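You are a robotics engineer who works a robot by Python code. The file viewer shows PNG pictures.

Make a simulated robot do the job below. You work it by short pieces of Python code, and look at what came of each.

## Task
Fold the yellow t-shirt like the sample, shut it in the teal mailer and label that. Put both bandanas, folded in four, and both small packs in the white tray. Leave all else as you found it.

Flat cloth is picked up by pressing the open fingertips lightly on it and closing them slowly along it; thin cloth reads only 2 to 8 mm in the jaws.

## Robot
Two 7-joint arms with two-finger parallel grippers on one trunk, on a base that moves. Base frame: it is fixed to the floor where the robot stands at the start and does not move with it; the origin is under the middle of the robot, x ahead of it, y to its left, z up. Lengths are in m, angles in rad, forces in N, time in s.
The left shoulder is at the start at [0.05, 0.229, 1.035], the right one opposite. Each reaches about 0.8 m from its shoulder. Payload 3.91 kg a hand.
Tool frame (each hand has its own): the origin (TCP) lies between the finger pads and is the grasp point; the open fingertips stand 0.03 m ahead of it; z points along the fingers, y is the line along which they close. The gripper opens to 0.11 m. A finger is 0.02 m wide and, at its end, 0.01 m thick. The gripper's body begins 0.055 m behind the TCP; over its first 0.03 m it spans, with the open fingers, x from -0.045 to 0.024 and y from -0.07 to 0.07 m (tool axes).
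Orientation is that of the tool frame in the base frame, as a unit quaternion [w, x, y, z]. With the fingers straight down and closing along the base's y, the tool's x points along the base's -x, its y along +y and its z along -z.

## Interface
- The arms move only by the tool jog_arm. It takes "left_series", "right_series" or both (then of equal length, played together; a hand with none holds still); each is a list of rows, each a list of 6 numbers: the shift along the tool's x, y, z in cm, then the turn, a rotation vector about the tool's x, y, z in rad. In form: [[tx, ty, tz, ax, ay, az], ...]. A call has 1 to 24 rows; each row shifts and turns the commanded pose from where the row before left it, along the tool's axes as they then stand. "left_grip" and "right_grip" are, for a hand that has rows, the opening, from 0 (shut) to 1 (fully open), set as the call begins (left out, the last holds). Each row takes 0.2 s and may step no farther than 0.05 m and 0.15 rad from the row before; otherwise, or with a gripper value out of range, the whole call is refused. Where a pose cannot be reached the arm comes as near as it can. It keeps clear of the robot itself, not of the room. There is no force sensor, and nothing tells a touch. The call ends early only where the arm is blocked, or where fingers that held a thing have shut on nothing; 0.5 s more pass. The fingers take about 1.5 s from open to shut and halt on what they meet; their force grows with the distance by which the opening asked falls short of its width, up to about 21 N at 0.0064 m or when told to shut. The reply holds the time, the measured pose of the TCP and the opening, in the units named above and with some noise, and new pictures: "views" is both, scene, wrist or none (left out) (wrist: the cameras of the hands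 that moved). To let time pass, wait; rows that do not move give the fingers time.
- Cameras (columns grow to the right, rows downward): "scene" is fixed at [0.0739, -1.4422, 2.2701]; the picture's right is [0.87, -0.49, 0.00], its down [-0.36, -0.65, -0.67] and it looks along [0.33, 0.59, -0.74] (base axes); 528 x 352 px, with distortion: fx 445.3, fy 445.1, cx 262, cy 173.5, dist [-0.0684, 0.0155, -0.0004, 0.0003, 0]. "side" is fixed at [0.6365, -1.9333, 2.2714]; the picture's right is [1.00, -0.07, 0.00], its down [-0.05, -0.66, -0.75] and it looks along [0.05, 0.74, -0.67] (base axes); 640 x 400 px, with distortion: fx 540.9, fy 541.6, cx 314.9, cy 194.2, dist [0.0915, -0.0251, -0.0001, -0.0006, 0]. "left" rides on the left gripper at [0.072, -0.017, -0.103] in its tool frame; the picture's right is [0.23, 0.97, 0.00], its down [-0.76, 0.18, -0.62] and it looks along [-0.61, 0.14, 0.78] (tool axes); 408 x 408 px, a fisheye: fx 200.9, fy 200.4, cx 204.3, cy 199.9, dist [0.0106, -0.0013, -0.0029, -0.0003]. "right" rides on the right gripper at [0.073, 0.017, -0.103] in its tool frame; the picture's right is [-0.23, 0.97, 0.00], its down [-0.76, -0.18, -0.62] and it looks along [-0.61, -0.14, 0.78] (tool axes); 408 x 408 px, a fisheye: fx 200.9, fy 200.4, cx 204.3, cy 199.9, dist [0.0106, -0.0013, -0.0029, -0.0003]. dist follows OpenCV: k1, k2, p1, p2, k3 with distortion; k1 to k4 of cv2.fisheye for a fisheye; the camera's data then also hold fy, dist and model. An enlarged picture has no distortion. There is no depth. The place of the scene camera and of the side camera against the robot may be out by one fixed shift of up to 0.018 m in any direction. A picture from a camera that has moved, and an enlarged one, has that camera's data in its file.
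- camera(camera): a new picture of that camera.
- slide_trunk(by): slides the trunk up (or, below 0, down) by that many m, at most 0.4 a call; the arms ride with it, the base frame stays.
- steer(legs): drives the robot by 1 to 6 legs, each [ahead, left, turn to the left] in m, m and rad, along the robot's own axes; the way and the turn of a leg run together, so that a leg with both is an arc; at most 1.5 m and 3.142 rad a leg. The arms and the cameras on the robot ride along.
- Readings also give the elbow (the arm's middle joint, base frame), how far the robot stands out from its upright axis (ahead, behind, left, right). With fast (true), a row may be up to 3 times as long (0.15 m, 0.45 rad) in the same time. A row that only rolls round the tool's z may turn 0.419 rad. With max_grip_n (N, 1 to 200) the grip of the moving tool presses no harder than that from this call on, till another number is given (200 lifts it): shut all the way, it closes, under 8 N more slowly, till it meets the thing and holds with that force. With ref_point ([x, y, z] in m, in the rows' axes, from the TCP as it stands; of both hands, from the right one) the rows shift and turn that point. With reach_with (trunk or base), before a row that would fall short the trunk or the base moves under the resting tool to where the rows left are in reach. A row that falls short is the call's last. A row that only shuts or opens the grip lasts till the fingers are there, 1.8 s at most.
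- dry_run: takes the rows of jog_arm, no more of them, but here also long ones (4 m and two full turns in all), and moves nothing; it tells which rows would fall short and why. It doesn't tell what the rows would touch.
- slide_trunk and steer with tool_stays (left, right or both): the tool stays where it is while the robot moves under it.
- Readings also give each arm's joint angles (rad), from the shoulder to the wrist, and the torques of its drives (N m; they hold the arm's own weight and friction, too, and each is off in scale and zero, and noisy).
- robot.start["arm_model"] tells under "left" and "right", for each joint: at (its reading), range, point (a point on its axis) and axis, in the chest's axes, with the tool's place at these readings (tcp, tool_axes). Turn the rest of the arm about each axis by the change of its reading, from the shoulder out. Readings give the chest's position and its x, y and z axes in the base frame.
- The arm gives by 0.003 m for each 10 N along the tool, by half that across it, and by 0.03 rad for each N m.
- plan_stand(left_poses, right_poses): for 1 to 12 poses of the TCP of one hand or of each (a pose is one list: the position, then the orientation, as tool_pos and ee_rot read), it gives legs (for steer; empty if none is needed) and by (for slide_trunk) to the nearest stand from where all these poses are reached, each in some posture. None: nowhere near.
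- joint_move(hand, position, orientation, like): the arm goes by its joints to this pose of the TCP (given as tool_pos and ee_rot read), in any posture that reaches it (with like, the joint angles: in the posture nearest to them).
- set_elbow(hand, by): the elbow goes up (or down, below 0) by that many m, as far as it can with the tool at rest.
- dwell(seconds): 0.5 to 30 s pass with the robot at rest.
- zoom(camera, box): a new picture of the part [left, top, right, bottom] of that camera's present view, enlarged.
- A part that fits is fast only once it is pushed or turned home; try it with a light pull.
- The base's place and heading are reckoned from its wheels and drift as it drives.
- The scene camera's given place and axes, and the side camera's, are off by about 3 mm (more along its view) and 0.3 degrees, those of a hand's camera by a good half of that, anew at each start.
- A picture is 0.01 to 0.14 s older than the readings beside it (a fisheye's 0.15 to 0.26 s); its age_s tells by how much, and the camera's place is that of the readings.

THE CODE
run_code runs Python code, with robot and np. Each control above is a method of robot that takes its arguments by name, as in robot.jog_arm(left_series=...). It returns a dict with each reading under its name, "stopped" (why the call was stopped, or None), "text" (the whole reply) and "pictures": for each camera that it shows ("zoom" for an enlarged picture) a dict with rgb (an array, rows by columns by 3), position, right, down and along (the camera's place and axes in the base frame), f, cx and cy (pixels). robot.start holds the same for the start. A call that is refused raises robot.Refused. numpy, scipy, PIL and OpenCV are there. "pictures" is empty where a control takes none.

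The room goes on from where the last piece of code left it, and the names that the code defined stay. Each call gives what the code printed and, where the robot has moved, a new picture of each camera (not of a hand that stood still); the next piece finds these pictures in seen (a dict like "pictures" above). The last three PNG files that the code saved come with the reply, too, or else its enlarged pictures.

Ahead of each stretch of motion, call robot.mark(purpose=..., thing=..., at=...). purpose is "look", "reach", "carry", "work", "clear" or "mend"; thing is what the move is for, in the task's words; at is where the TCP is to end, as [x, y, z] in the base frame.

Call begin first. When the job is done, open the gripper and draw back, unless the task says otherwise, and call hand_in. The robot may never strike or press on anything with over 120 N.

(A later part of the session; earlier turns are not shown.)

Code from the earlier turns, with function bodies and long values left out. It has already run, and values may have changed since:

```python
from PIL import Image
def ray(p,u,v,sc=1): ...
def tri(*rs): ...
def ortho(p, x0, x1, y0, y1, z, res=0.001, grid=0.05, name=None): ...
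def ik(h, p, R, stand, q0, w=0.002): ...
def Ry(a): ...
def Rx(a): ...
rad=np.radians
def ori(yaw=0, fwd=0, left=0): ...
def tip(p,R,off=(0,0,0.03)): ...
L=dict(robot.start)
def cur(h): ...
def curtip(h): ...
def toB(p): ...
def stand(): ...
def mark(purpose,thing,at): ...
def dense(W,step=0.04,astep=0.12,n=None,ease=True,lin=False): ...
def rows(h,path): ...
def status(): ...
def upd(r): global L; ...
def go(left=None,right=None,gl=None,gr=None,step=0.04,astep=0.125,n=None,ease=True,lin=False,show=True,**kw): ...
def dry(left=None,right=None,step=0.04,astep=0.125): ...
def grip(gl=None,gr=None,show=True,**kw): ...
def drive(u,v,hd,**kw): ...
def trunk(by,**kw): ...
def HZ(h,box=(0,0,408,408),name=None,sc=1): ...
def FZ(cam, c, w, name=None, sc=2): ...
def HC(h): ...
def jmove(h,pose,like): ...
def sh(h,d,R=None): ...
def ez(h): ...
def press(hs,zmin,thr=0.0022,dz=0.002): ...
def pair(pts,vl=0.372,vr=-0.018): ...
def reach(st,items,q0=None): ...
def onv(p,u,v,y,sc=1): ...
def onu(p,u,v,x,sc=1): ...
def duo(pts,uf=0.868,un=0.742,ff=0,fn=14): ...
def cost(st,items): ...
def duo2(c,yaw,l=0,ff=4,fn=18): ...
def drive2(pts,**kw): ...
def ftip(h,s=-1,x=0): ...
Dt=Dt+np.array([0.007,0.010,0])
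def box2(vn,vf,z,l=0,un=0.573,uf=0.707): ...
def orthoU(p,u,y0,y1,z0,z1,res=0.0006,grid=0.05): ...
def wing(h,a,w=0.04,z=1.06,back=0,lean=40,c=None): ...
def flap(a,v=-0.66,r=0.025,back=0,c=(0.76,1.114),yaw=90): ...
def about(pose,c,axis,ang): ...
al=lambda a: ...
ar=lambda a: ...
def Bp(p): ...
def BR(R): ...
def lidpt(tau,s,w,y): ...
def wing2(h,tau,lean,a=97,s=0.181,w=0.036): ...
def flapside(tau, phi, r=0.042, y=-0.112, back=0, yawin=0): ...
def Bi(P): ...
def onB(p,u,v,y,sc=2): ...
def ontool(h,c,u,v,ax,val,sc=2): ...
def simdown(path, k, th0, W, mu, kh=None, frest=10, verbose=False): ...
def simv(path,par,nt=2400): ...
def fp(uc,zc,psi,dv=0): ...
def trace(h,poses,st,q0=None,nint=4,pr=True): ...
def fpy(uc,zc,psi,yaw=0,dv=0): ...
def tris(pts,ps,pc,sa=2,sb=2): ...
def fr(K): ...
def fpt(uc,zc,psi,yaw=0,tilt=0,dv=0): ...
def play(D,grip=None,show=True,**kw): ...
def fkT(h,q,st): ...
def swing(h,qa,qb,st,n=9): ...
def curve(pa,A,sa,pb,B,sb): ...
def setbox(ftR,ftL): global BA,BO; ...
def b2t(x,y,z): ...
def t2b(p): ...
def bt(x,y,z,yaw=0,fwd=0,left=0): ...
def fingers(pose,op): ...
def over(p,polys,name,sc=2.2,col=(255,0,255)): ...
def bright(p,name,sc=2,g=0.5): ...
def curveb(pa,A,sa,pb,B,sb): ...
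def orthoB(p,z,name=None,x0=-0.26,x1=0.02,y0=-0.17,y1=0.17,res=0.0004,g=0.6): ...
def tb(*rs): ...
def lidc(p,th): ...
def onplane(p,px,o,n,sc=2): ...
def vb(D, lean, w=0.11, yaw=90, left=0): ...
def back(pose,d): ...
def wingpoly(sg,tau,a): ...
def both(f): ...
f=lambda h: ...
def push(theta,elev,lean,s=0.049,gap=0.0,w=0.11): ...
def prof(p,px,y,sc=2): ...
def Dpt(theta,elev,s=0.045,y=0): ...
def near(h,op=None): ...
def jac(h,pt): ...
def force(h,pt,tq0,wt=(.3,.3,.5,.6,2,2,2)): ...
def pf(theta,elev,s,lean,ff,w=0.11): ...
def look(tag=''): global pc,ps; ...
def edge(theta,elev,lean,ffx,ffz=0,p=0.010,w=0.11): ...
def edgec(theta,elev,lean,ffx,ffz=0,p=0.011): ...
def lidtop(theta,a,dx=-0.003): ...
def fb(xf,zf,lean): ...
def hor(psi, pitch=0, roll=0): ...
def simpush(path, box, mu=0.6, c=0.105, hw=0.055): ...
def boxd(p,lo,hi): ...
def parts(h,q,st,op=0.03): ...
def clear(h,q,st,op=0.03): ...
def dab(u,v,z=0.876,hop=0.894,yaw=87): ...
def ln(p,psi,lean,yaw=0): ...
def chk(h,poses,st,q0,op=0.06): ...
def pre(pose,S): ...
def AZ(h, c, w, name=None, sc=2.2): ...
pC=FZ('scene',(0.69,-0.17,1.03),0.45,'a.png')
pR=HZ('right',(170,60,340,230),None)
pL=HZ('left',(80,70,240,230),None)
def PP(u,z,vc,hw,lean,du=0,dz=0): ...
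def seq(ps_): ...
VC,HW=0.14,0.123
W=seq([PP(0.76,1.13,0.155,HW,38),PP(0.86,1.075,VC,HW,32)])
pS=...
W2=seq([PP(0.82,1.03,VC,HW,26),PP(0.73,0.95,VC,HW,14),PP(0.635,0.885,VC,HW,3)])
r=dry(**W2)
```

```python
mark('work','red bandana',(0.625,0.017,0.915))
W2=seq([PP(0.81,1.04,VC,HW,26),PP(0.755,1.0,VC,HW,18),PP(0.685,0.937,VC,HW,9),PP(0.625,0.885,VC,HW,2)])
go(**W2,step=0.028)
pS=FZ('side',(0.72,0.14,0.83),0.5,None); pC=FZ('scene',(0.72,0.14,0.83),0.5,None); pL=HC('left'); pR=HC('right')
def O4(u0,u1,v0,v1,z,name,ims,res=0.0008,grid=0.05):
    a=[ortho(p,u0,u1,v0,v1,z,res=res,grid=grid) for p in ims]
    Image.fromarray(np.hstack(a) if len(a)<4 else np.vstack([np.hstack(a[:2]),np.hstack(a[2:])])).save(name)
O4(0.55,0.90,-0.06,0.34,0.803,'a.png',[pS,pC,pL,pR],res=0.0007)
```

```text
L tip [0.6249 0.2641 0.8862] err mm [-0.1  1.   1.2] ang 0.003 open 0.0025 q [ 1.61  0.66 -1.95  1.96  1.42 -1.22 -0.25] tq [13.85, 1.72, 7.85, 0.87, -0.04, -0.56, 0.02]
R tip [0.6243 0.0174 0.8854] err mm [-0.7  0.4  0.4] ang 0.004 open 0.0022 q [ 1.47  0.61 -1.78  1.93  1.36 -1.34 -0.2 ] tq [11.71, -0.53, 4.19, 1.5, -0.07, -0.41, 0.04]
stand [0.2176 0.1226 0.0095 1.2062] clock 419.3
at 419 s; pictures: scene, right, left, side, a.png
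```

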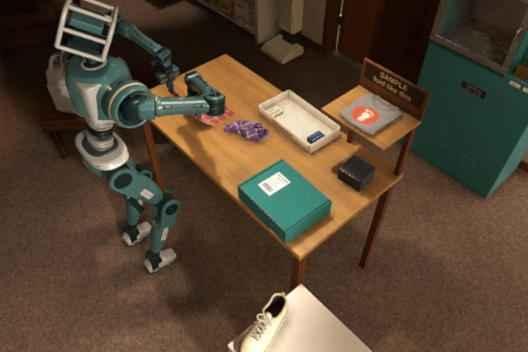

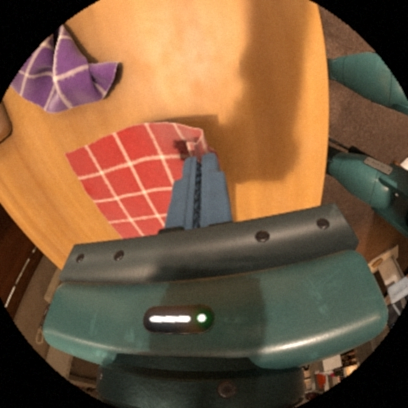

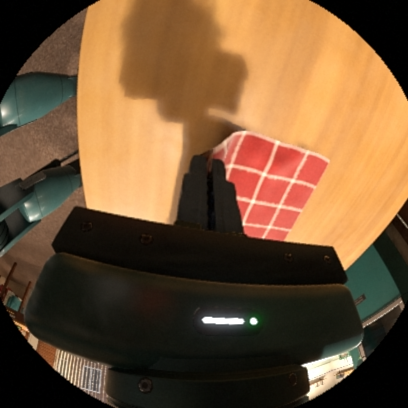

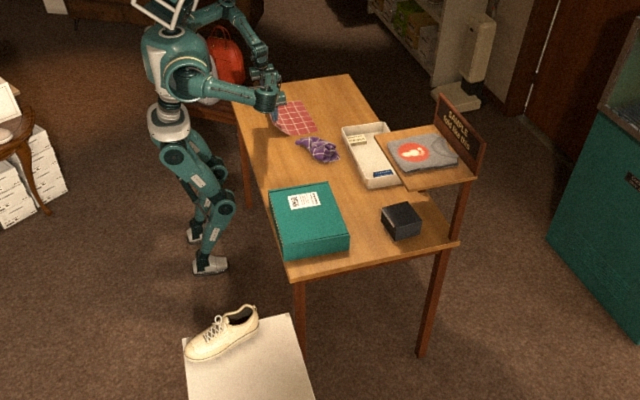

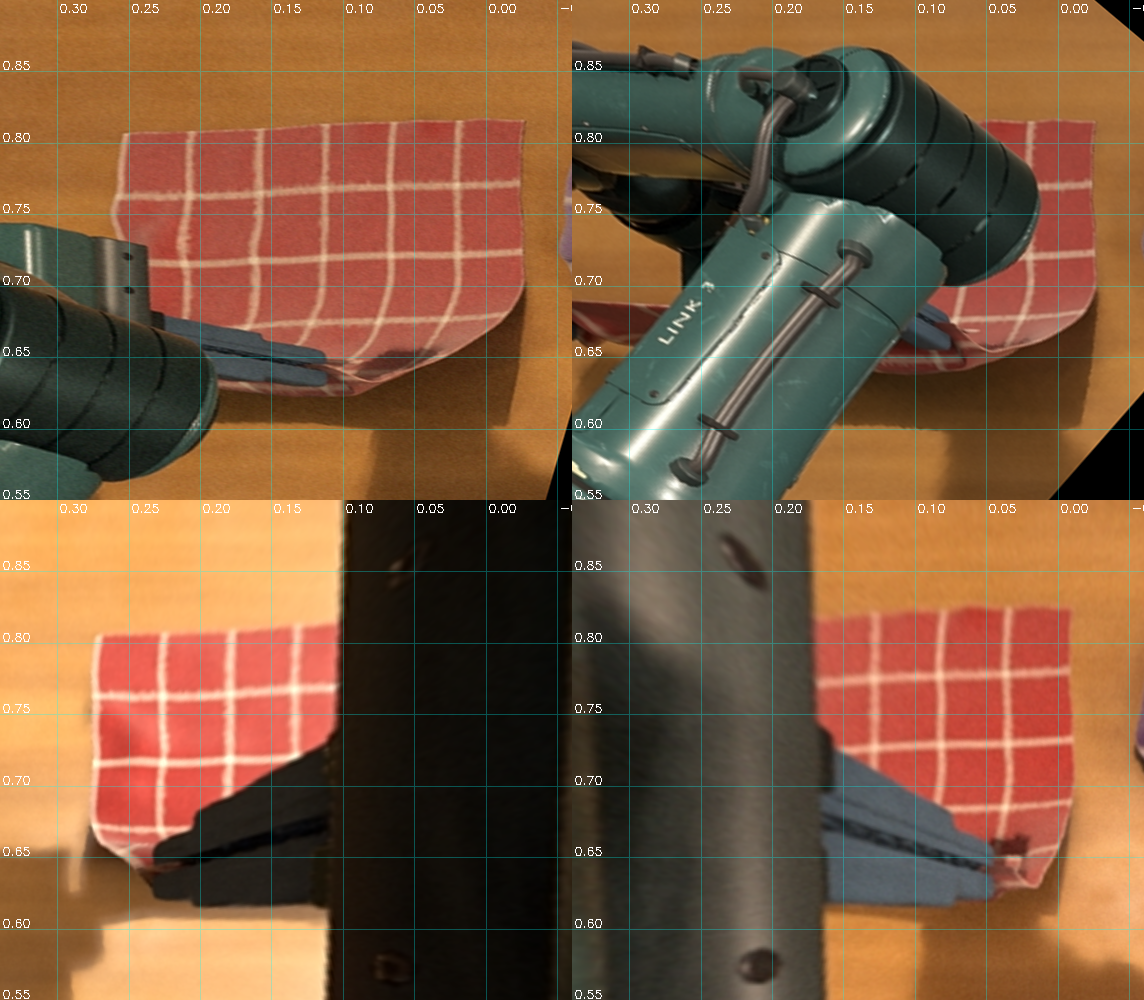

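```python
Dt=Dt+np.array([-0.003,-0.018,0]); status()
VC,HW=0.1205,0.124
W=seq([PP(0.675,0.888,0.122,HW,0,du=-0.002),PP(0.73,0.862,0.121,HW,0,du=-0.005),PP(0.763,0.828,0.12,HW,0,du=-0.007),PP(0.770,0.811,0.1195,HW,0,du=-0.0075)])
mark('work','red bandana',W['right'][-1][0])
go(**W,step=0.02)
pS=FZ('side',(0.74,0.11,0.81),0.4,None); pC=FZ('scene',(0.74,0.11,0.81),0.4,None); pL=HC('left'); pR=HC('right')
O4(0.62,0.87,-0.08,0.31,0.804,'a.png',[pS,pC,pL,pR],res=0.0006)
pL=AZ('left',(0.77,0.25,0.805),0.13,None); bright(pL,'b.png',1.8,0.7); pR=AZ('right',(0.78,-0.01,0.805),0.13,None); bright(pR,'c.png',1.8,0.7)
```

```text
L tip [0.6219 0.2461 0.8862] err mm [-0.1  1.   1.2] ang 0.003 open 0.0025 q [ 1.61  0.66 -1.95  1.96  1.42 -1.22 -0.25] tq [13.85, 1.72, 7.85, 0.87, -0.04, -0.56, 0.02]
R tip [ 0.6213 -0.0006  0.8854] err mm [-0.7  0.4  0.4] ang 0.004 open 0.0022 q [ 1.47  0.61 -1.78  1.93  1.36 -1.34 -0.2 ] tq [11.71, -0.53, 4.19, 1.5, -0.07, -0.41, 0.04]
stand [0.2146 0.1046 0.0095 1.2062] clock 419.3
L tip [0.7627 0.2434 0.8123] err mm [ 0.3 -0.1  1.3] ang 0.003 open 0.0025 q [ 1.41  0.36 -1.9   1.14  1.59 -1.16 -0.77] tq [17.08, 3.07, 6.86, -0.91, -0.34, -0.73, 0.06]
R tip [ 0.7769 -0.0028  0.8122] err mm [-0.6  1.4  1.2] ang 0.008 open 0.0022 q [ 1.32  0.29 -1.73  1.03  1.48 -1.25 -0.79] tq [14.57, 0.89, 2.66, 0.57, -0.56, -0.46, 0.07]
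stand [0.2146 0.1046 0.0095 1.2058] clock 421.9
at 422 s; pictures: scene, right, left, side, a.png, b.png, c.png
```

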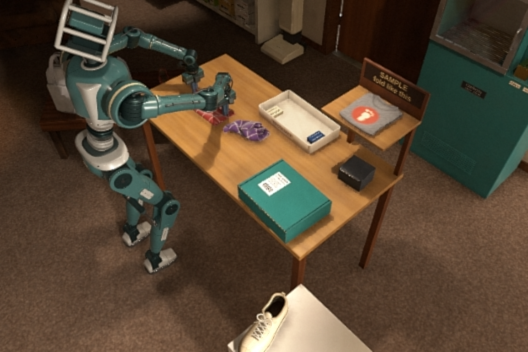

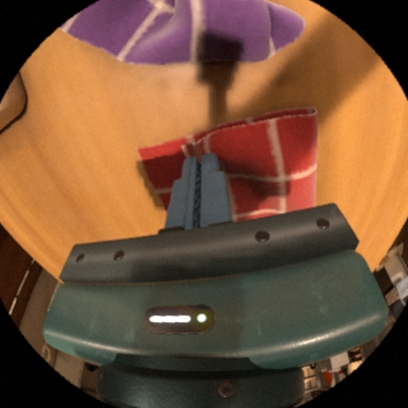

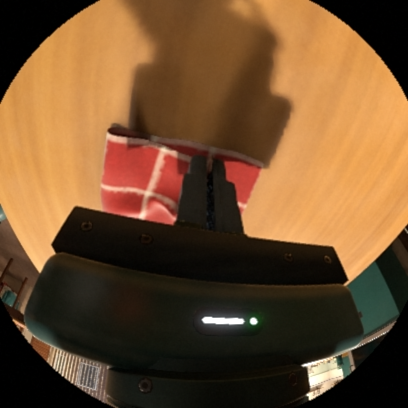

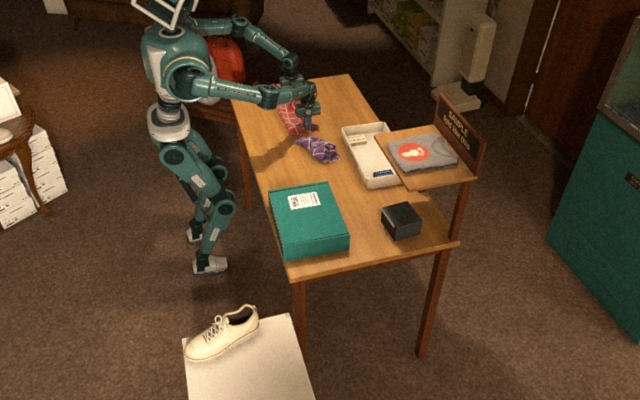

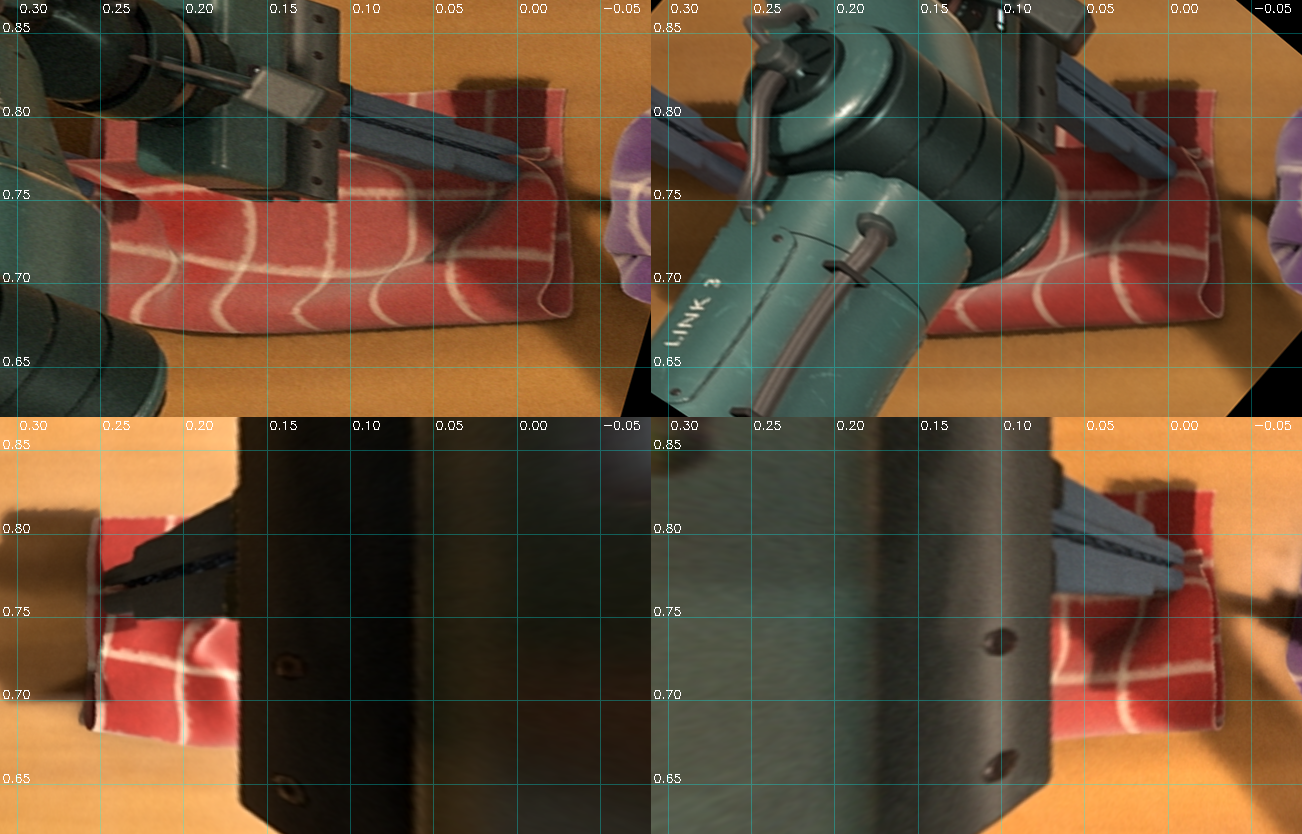

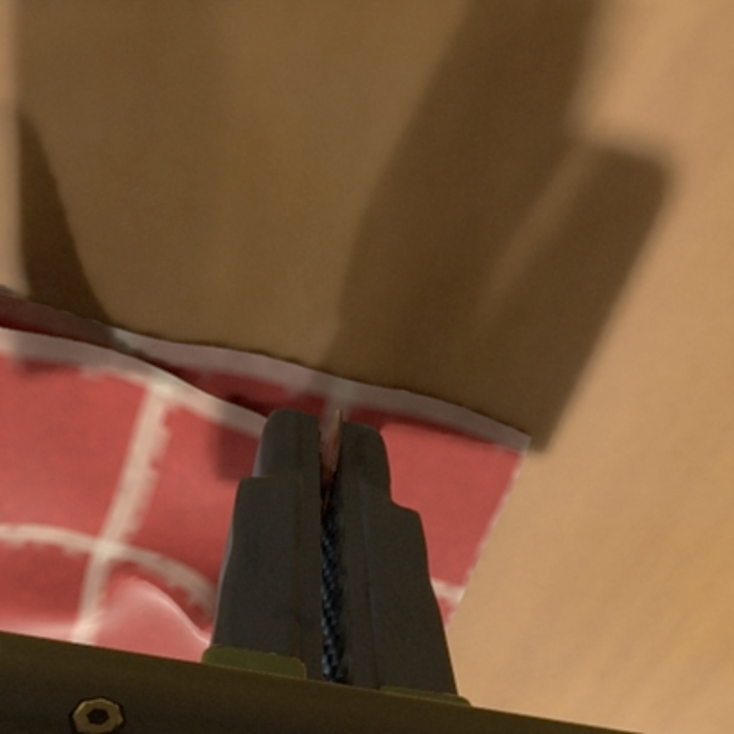

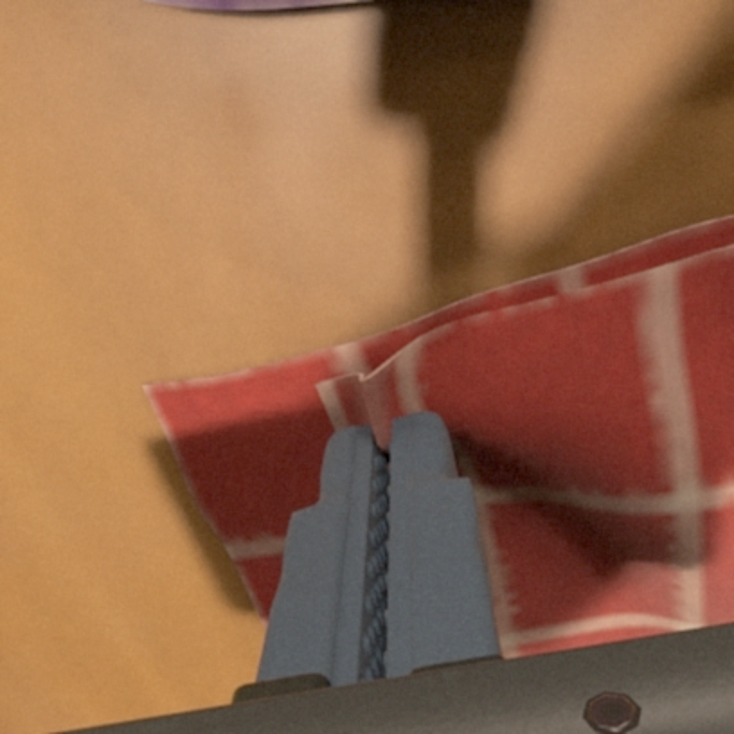

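```python
mark('clear','red bandana',(0.80,-0.005,0.89))
go(left=[tip((0.761,0.245,0.808),ori(-90))],right=[tip((0.785,-0.005,0.809),ori(90))],n=2,show=False)
go(left=[tip((0.783,0.245,0.809),ori(-90))],right=[tip((0.807,-0.005,0.810),ori(90))],gl=0.045,gr=0.045,n=4,ease=False,max_grip_n=200,show=False)
go(left=[tip((0.79,0.247,0.825),ori(-90)),tip((0.785,0.25,0.865),ori(-90))],right=[tip((0.812,-0.005,0.825),ori(90)),tip((0.80,0.0,0.865),ori(90))],step=0.025)
pS=FZ('side',(0.74,0.11,0.81),0.4,'b.png'); pC=FZ('scene',(0.74,0.11,0.81),0.4,None); pL=HC('left'); pR=HC('right')
O4(0.62,0.87,-0.08,0.31,0.804,'a.png',[pS,pC,pL,pR],res=0.0006)
pL=AZ('left',(0.76,0.24,0.805),0.18,None); bright(pL,'c.png',1.8,0.7)
```

```text
L tip [0.7846 0.2514 0.8666] err mm [-0.4  1.4  1.6] ang 0.004 open 0.045 q [ 1.5   0.36 -1.86  1.12  1.65 -1.25 -0.83] tq [17.68, 0.19, 8.12, -0.79, 0.08, -0.15, -0.04]
R tip [0.7995 0.0001 0.8649] err mm [-0.5  0.1 -0.1] ang 0.002 open 0.045 q [ 1.41  0.26 -1.71  0.97  1.54 -1.34 -0.84] tq [16.16, -0.75, 3.89, 1.16, 0.08, -0.13, 0.04]
stand [0.2146 0.1046 0.0095 1.2062] clock 425.8
at 426 s; pictures: scene, right, left, side, b.png, a.png, c.png
```

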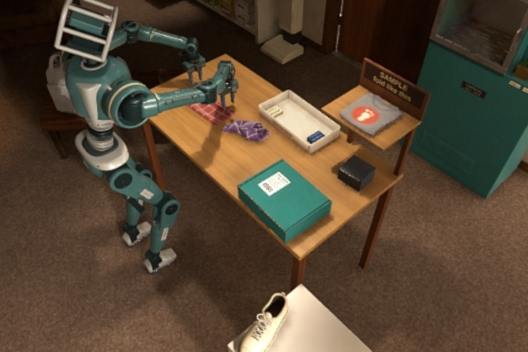

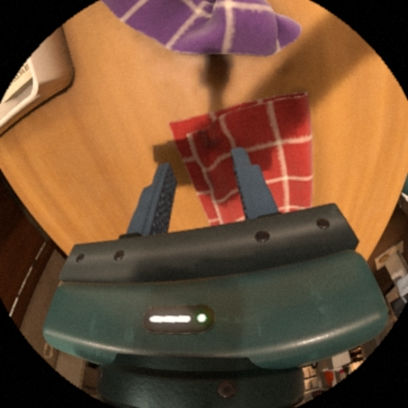

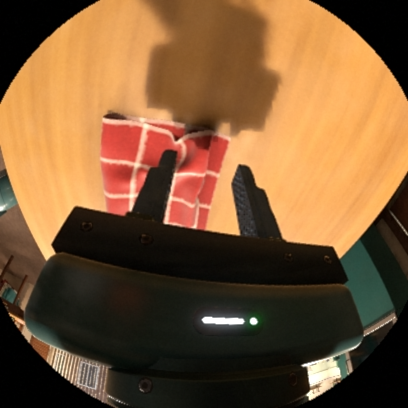

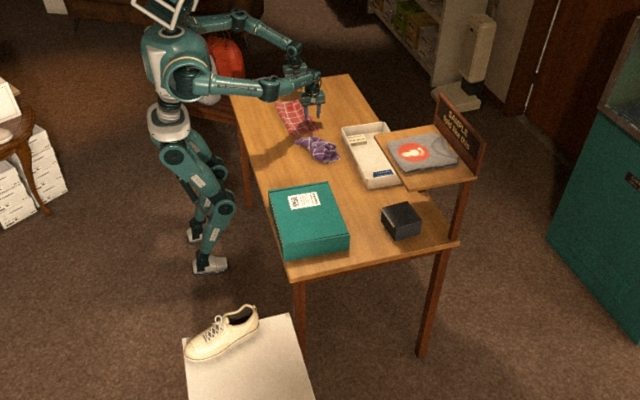

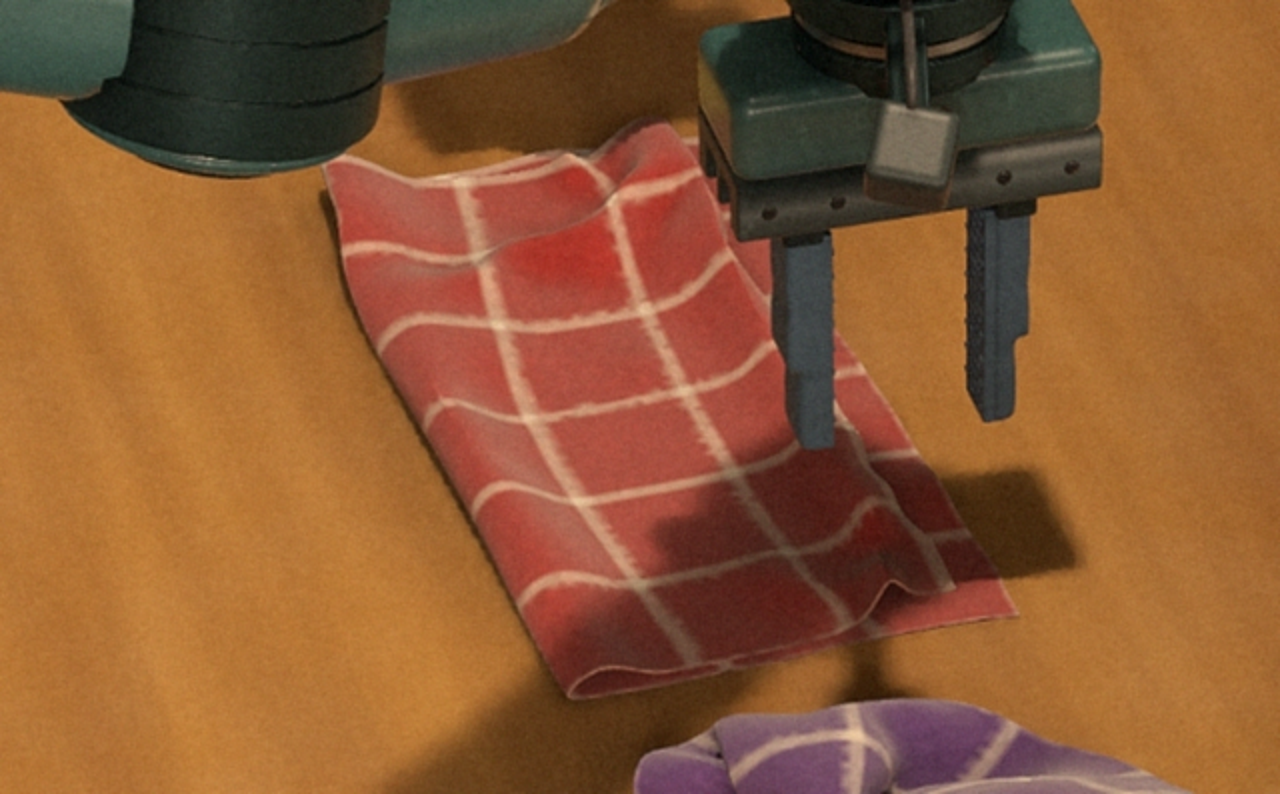

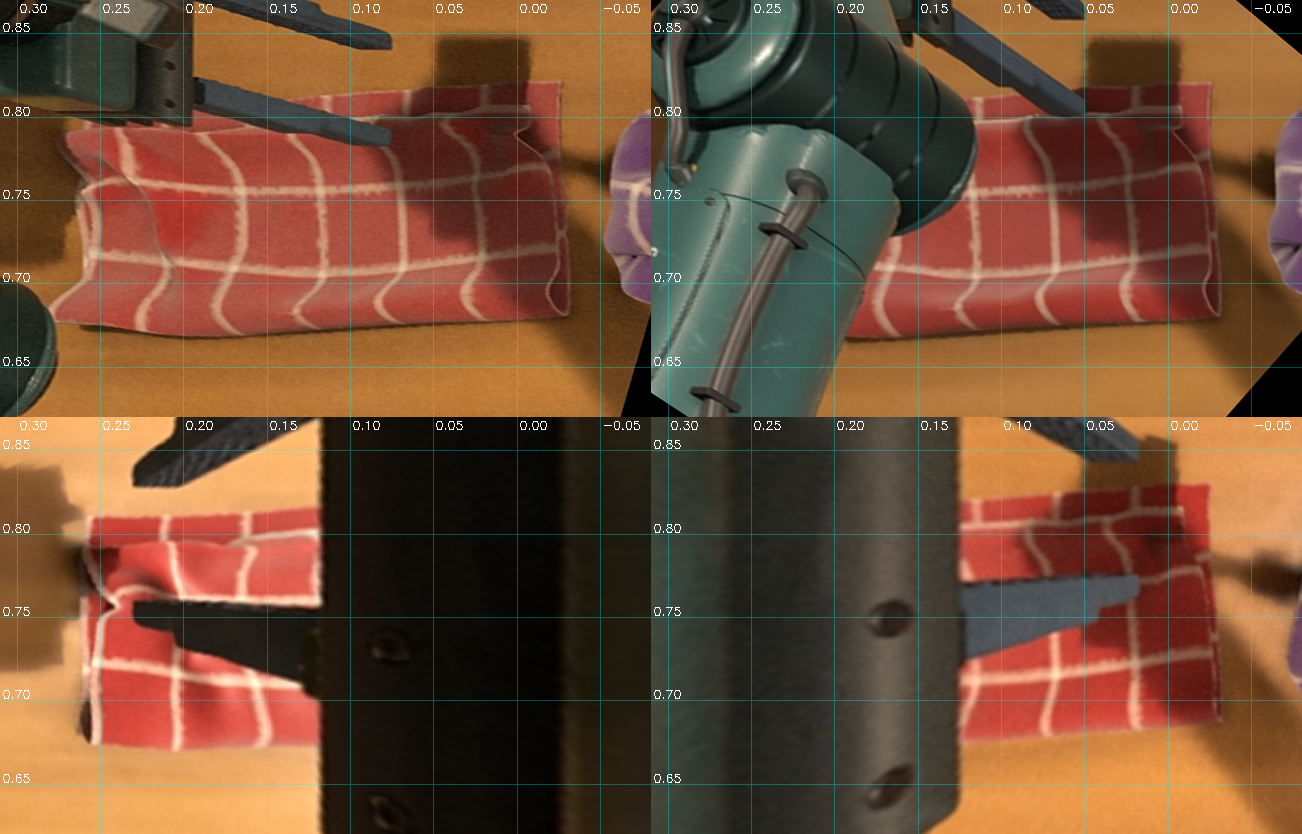

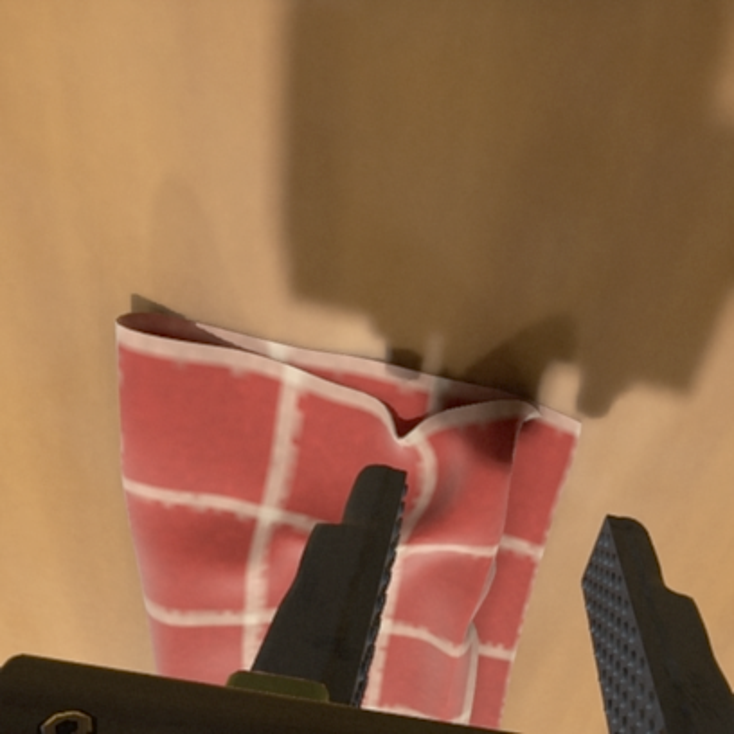

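```python
print({k:v for k,v in L.items() if 'stand' in k or 'out' in k})
def PT(u,z,vc,hw,lean,inw=5,du=0):
    return dict(left=tip((u+du,vc+hw,z),ori(-90,lean,0) if inw==0 else Ry(-rad(lean))@Rx(-rad(inw))@ori(-90)),right=tip((u-du,vc-hw,z),Ry(-rad(lean))@Rx(rad(inw))@ori(90)))
for S3 in ((0.29,-0.29,0.0,1.10),(0.30,-0.29,0.0,1.06)):
  print(S3)
  W=seq([PT(0.935,1.06,-0.29,0.051,42),PT(1.03,0.98,-0.29,0.051,52),PT(1.075,0.925,-0.29,0.051,56),PT(1.02,0.88,-0.29,0.051,40),PT(0.985,0.812,-0.29,0.051,24),PT(0.968,0.812,-0.29,0.051,24)])
  chk('left',W['left'],S3,[1.7,0.3,-1.7,1.2,1.5,-1.2,-0.6],0.003); chk('right',W['right'],S3,[1.7,0.3,-1.7,1.2,1.5,-1.2,-0.6],0.003)
WL=[tip((0.74,0.14,0.88),ori(-45,3)),tip((0.70,0.03,0.86),ori(-5,6)),tip((0.699,0.003,0.835),ori(0,6))]
WR=[tip((0.80,0.003,0.865),ori(135,0)),tip((0.80,0.007,0.855),ori(175,-2)),tip((0.802,0.009,0.835),ori(180,-2))]
st=stand(); trace('left',WL,st); trace('right',WR,st); r=dry(left=WL,right=WR)
```

```text
{'stands out': [0.64, 0.3, 0.39, 0.36], "left joints allow a turn about the tool's z of": [2.094, -3.84], "right joints allow a turn about the tool's z of": [3.84, -2.094], 'left hand out of reach, approached as far as the arm can': 'row 10 (row 10: joint 2 at its end (1 is at the shoulder); short by 0.005 m and 0.0 rad)', 'right hand out of reach, approached as far as the arm can': 'row 2 (row 2: joint 3, 7 at its end (1 is at the shoulder); short by 0.035 m and 0.0 rad)'}
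(0.29, -0.29, 0.0, 1.1)
  [ 0.935 -0.239  1.06 ] [ 1.91  0.36 -1.68  1.41  1.28 -1.2  -0.46] 0.0000 elb [0.62 0.03 1.2 ] {}
  [ 1.03  -0.239  0.98 ] [ 1.71  0.23 -1.78  1.1   1.02 -0.87 -0.45] 0.0000 elb [ 0.64 -0.01  1.14] {}
  [ 1.075 -0.239  0.925] [ 1.57  0.1  -1.82  0.79  0.94 -0.67 -0.48] 0.0000 elb [ 0.65 -0.05  1.1 ] {}
  [ 1.02  -0.239  0.88 ] [ 1.56  0.16 -1.77  0.92  1.18 -0.87 -0.62] 0.0000 elb [ 0.65 -0.03  1.09] {'tray': (0.014, 'fing')}
  [ 0.985 -0.239  0.812] [ 1.46  0.08 -1.69  0.72  1.38 -1.02 -0.86] 0.0000 elb [ 0.65 -0.06  1.06] {'tray': (0.0, 'fing'), 'table': (0.005, 'fing')}
  [ 0.968 -0.239  0.812] [ 1.47  0.15 -1.71  0.88  1.34 -1.03 -0.76] 0.0000 elb [ 0.65 -0.04  1.07] {'tray': (0.0, 'fing'), 'table': (0.005, 'fing')}
  [ 0.935 -0.341  1.06 ] [ 1.91  0.36 -1.68  1.41  1.28 -1.2  -0.46] 0.0000 elb [ 0.62 -0.61  1.2 ] {}
  [ 1.03  -0.341  0.98 ] [ 1.71  0.23 -1.78  1.1   1.02 -0.87 -0.45] 0.0000 elb [ 0.64 -0.57  1.14] {}
  [ 1.075 -0.341  0.925] [ 1.57  0.1  -1.82  0.79  0.94 -0.67 -0.48] 0.0000 elb [ 0.65 -0.53  1.1 ] {}
  [ 1.02  -0.341  0.88 ] [ 1.56  0.16 -1.77  0.92  1.18 -0.87 -0.62] 0.0000 elb [ 0.65 -0.55  1.09] {'tray': (0.014, 'fing')}
  [ 0.985 -0.341  0.812] [ 1.46  0.08 -1.69  0.72  1.38 -1.02 -0.86] 0.0000 elb [ 0.65 -0.52  1.06] {'tray': (0.0, 'fing'), 'table': (0.005, 'fing')}
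  [ 0.968 -0.341  0.812] [ 1.47  0.15 -1.71  0.88  1.34 -1.03 -0.76] 0.0000 elb [ 0.65 -0.54  1.07] {'tray': (0.0, 'fing'), 'table': (0.005, 'fing')}
(0.3, -0.29, 0.0, 1.06)
  [ 0.935 -0.239  1.06 ] [ 1.98  0.35 -1.65  1.39  1.34 -1.26 -0.5 ] 0.0000 elb [0.62 0.03 1.18] {}
  [ 1.03  -0.239  0.98 ] [ 1.78  0.25 -1.76  1.15  1.07 -0.94 -0.48] 0.0000 elb [ 0.65 -0.    1.12] {}
  [ 1.075 -0.239  0.925] [ 1.65  0.15 -1.8   0.9   0.97 -0.75 -0.48] 0.0000 elb [ 0.66 -0.03  1.08] {}
  [ 1.02  -0.239  0.88 ] [ 1.64  0.2  -1.75  1.02  1.2  -0.94 -0.6 ] 0.0000 elb [ 0.66 -0.02  1.08] {'tray': (0.014, 'fing')}
  [ 0.985 -0.239  0.812] [ 1.54  0.14 -1.7   0.87  1.4  -1.08 -0.79] 0.0000 elb [ 0.66 -0.04  1.05] {'tray': (0.0, 'fing'), 'table': (0.005, 'fing')}
  [ 0.968 -0.239  0.812] [ 1.55  0.2  -1.71  1.    1.37 -1.09 -0.71] 0.0000 elb [ 0.66 -0.02  1.05] {'tray': (0.0, 'fing'), 'table': (0.005, 'fing')}
  [ 0.935 -0.341  1.06 ] [ 1.98  0.35 -1.65  1.39  1.34 -1.26 -0.5 ] 0.0000 elb [ 0.62 -0.61  1.18] {}
  [ 1.03  -0.341  0.98 ] [ 1.78  0.25 -1.76  1.15  1.07 -0.94 -0.48] 0.0000 elb [ 0.65 -0.58  1.12] {}
  [ 1.075 -0.341  0.925] [ 1.65  0.15 -1.8   0.9   0.97 -0.75 -0.48] 0.0000 elb [ 0.66 -0.55  1.08] {}
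  [ 1.02  -0.341  0.88 ] [ 1.64  0.2  -1.75  1.02  1.2  -0.94 -0.6 ] 0.0000 elb [ 0.66 -0.56  1.08] {'tray': (0.014, 'fing')}
  [ 0.985 -0.341  0.812] [ 1.54  0.14 -1.7   0.87  1.4  -1.08 -0.79] 0.0000 elb [ 0.66 -0.54  1.05] {'tray': (0.0, 'fing'), 'table': (0.005, 'fing')}
  [ 0.968 -0.341  0.812] [ 1.55  0.2  -1.71  1.    1.37 -1.09 -0.71] 0.0000 elb [ 0.66 -0.56  1.05] {'tray': (0.0, 'fing'), 'table': (0.005, 'fing')}
    [0.74 0.14 0.88] [ 1.54  0.2  -1.88  1.26  1.59 -1.24  0.28] 0.0000 elb [0.57 0.38 1.19]
    [0.7  0.03 0.86] [ 1.49 -0.08 -1.89  1.18  1.51 -1.21  1.2 ] 0.0000 elb [0.57 0.29 1.17]
    [0.699 0.003 0.835] [ 1.42 -0.18 -1.91  1.02  1.5  -1.19  1.26] 0.0000 elb [0.56 0.26 1.15]
    [0.8   0.003 0.865] [ 1.41  0.24 -1.71  0.95  1.55 -1.34 -1.63] 0.0000 elb [ 0.57 -0.18  1.16]
    [0.8   0.007 0.855] [ 1.39  0.19 -1.71  0.85  1.57 -1.35 -2.37] 0.0000 elb [ 0.57 -0.16  1.15]
    [0.802 0.009 0.835] [ 1.35  0.16 -1.71  0.78  1.56 -1.32 -2.49] 0.0000 elb [ 0.57 -0.15  1.14]
rows 14 every row is in reach
at 426 s; pictures: scene, side
```

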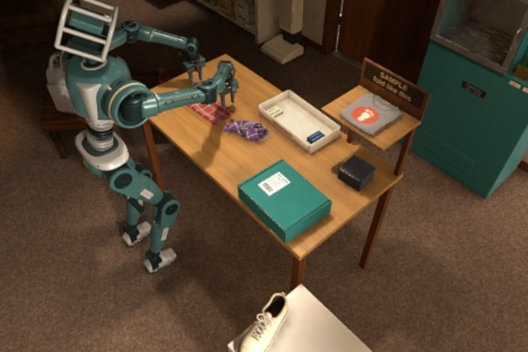

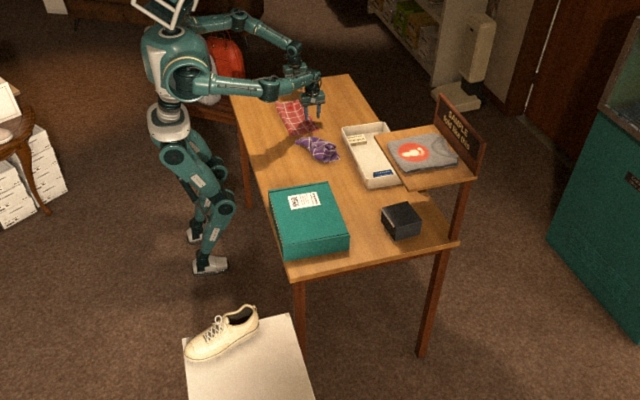

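```python
def segd(a0,a1,b0,b1):
    t=np.linspace(0,1,25)[:,None]; A=a0*(1-t)+a1*t; B=b0*(1-t)+b1*t; return np.linalg.norm(A[:,None]-B[None],axis=2).min()
def gap(pl,pr,st,ql=None,qr=None):
    ql,e1,A=ik('left',*pl,st,np.array(L['left_joint angles'] if ql is None else ql)); qr,e2,B=ik('right',*pr,st,np.array(L['right_joint angles'] if qr is None else qr))
    nl,nr=pl[0]-0.1*pl[1][:,2],pr[0]-0.1*pr[1][:,2]
    print('ql',ql.round(2),'%.4f'%e1,'qr',qr.round(2),'%.4f'%e2,'fore-fore %.3f'%segd(A[3],A[5],B[3],B[5]),'Lneck-Rfore %.3f'%segd(nl,A[5],B[3],B[5]),'Rneck-Lfore %.3f'%segd(nr,B[5],A[3],A[5]))
    return ql,qr
gL=tip((0.699,0.003,0.803),ori(0,5)); gR=tip((0.802,0.009,0.803),ori(180,-3))
gap(gL,gR,stand())
for S in ((0.26,-0.07,0.2,1.206),(0.27,-0.10,0.25,1.206),(0.27,-0.10,0.1,1.206)): gap(gL,gR,S)
S2b=(0.265,-0.09,0.2,stand()[3])
WL=[pre(tip((0.69,0.02,0.885),ori(0,5)),S2b)]; WR=[pre(tip((0.805,0.012,0.885),ori(180,-3)),S2b)]
gap(WL[0],WR[0],stand())
r=dry(left=WL,right=WR)
```

```text
ql [ 1.32 -0.21 -1.89  0.93  1.44 -1.19  1.2 ] 0.0001 qr [ 1.29  0.09 -1.71  0.64  1.56 -1.29 -2.57] 0.0001 fore-fore 0.071 Lneck-Rfore 0.071 Rneck-Lfore 0.133
ql [ 1.27  0.18 -1.77  1.45  1.21 -1.26  1.17] 0.0001 qr [ 1.3   0.05 -1.74  0.83  1.54 -1.28 -2.14] 0.0001 fore-fore 0.108 Lneck-Rfore 0.108 Rneck-Lfore 0.133
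ql [ 1.26  0.21 -1.77  1.49  1.2  -1.26  1.13] 0.0001 qr [ 1.3   0.05 -1.75  0.85  1.53 -1.27 -2.07] 0.0001 fore-fore 0.113 Lneck-Rfore 0.113 Rneck-Lfore 0.133
ql [ 1.23  0.41 -1.73  1.65  1.14 -1.28  1.23] 0.0001 qr [ 1.26 -0.28 -1.73  0.44  1.54 -1.3  -2.31] 0.0002 fore-fore 0.094 Lneck-Rfore 0.094 Rneck-Lfore 0.133
ql [ 1.46  0.33 -1.77  1.7   1.36 -1.32  1.21] 0.0001 qr [ 1.43  0.05 -1.69  0.91  1.58 -1.41 -2.07] 0.0000 fore-fore 0.128 Lneck-Rfore 0.128 Rneck-Lfore 0.145
rows 13 every row is in reach
at 426 s; pictures: scene, side
```

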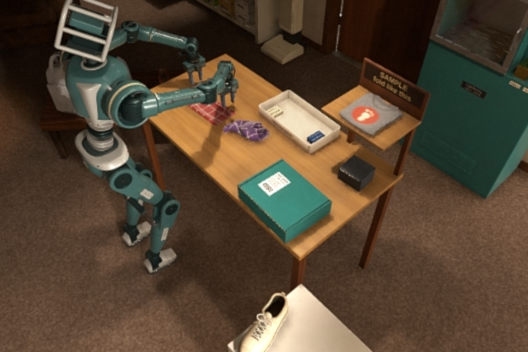

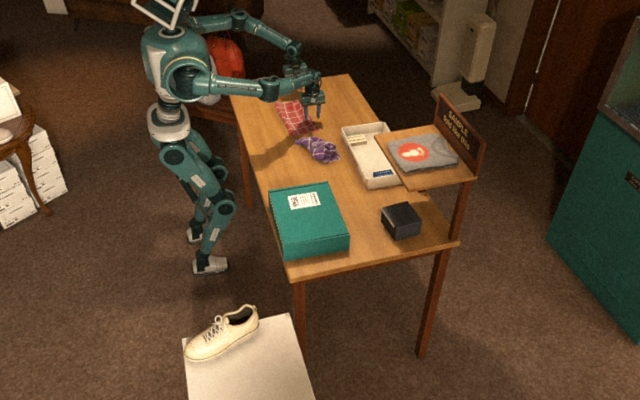

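```python
mark('reach','red bandana',(0.802,0.009,0.83))
go(left=WL,right=WR,gl=0.032,gr=0.032,show=False)
drive(*S2b[:3])
pL=AZ('left',(0.70,0.0,0.805),0.2,None); pR=AZ('right',(0.79,0.0,0.805),0.2,None); pS=FZ('side',(0.74,0.0,0.81),0.3,None); pC=FZ('scene',(0.74,0.0,0.81),0.3,None)
O4(0.65,0.85,-0.10,0.10,0.804,'a.png',[pS,pC,pL,pR],res=0.0004,grid=0.02)
```

```text
L tip [0.688  0.0201 0.886 ] err mm [0. 0. 0.] ang 0.000 open 0.0319 q [ 1.58  0.31 -1.91  1.71  1.45 -1.22  1.25] tq [15.24, 0.78, 8.91, 0.18, 0.01, -0.05, 0.0]
R tip [0.8036 0.0123 0.8847] err mm [0. 0. 0.] ang 0.000 open 0.0322 q [ 1.43  0.05 -1.68  0.92  1.57 -1.42 -2.06] tq [15.58, -1.45, 3.55, 1.18, 0.03, -0.05, 0.04]
stand [ 0.2635 -0.0913  0.1985  1.2055] clock 431.2
at 431 s; pictures: scene, right, left, side, a.png
```

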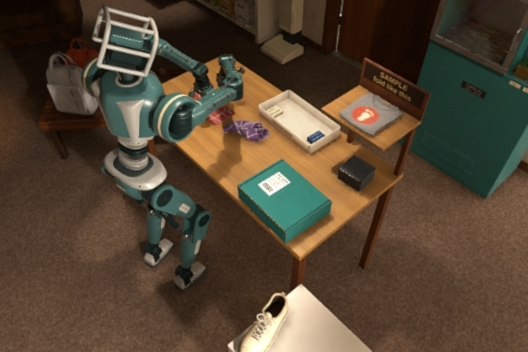

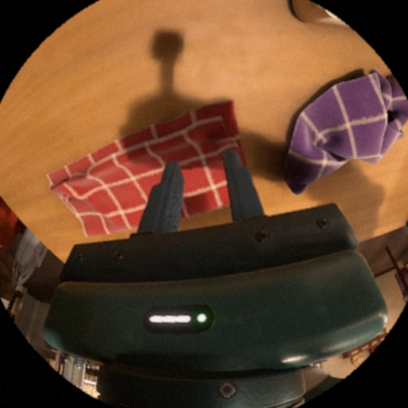

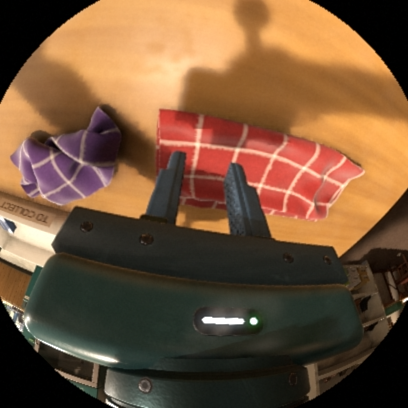

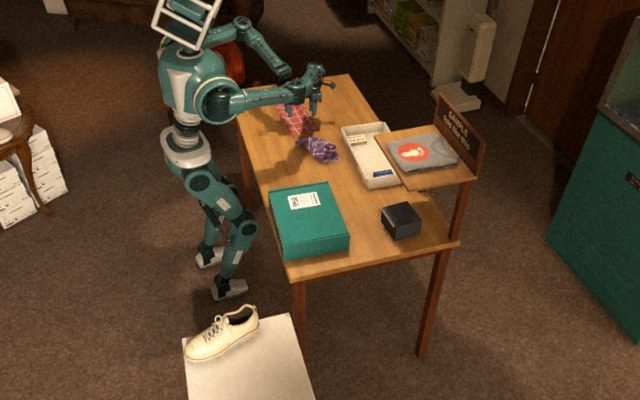

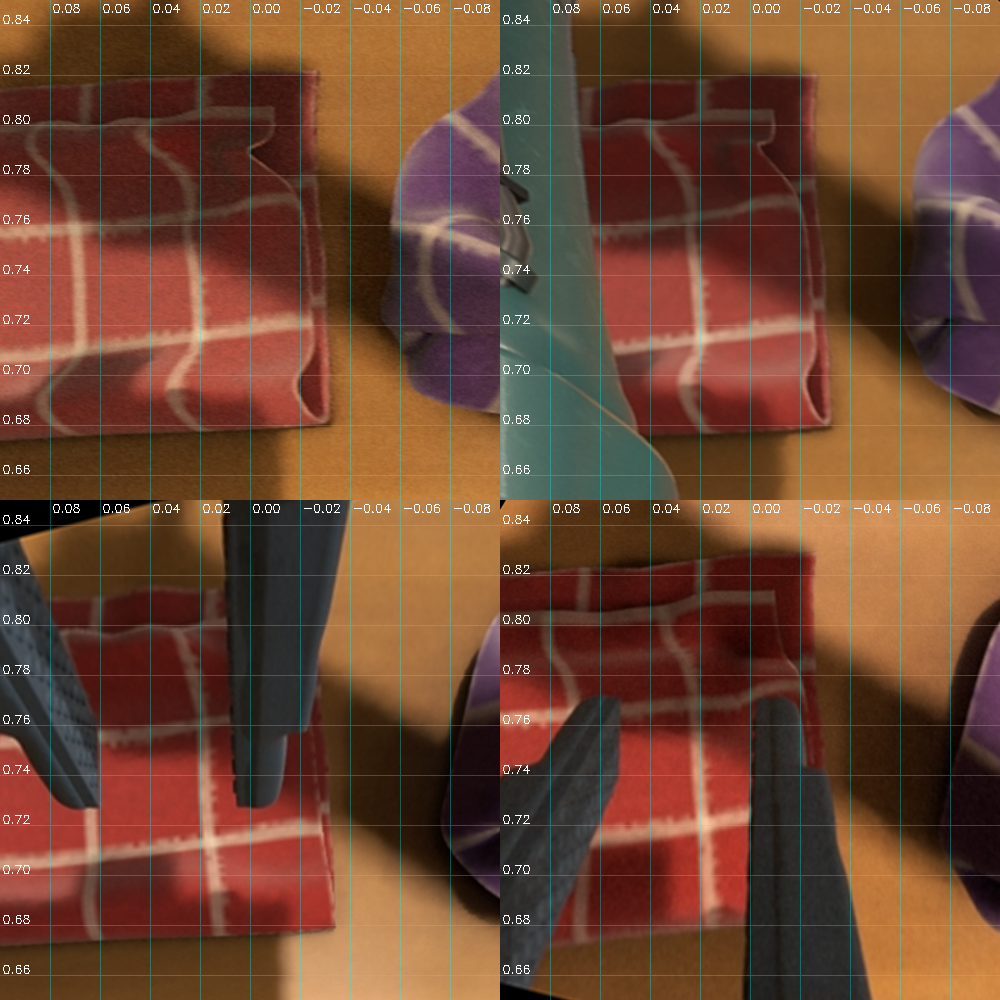

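```python
go(left=[tip((0.693,0.006,0.835),ori(3,4)),tip((0.695,0.003,0.802),ori(3,4))],right=[tip((0.801,0.012,0.835),ori(183,-3)),tip((0.80,0.012,0.804),ori(183,-3))],step=0.022,show=False)
press(['left','right'],0.794,thr=0.0028)
grip(0,0,max_grip_n=7.5)
pL=AZ('left',(0.69,0.0,0.81),0.1,None); bright(pL,'a.png',1.6,0.6); pR=AZ('right',(0.805,0.01,0.81),0.1,None); bright(pR,'b.png',1.6,0.6); pS=FZ('side',(0.75,0.01,0.82),0.22,'c.png')
```

```text
[('left', np.float64(0.8), np.float64(1.4), [14.05, -1.1, 8.14, 0.4]), ('right', np.float64(0.802), np.float64(3.8), [10.89, -2.67, 1.78, 1.07])]
[('left', np.float64(0.798), np.float64(3.3), [11.55, -0.04, 6.94, 0.84])]
L tip [0.695  0.0008 0.8014] err mm [-0.1 -1.9  3.4] ang 0.011 open 0.0 q [ 1.41  0.2  -1.97  1.51  1.36 -1.1   1.26] tq [12.27, 0.86, 5.99, 0.73, 0.0, -0.48, 0.09]
R tip [0.8006 0.0132 0.8059] err mm [0.6 1.1 3.9] ang 0.006 open 0.0015 q [ 1.28 -0.02 -1.7   0.76  1.5  -1.3  -2.19] tq [11.43, -1.17, 1.08, 0.92, -0.14, -0.09, 0.04]
stand [ 0.2636 -0.0915  0.1985  1.2045] clock 438.8
at 439 s; pictures: scene, right, left, side, a.png, b.png, c.png
```

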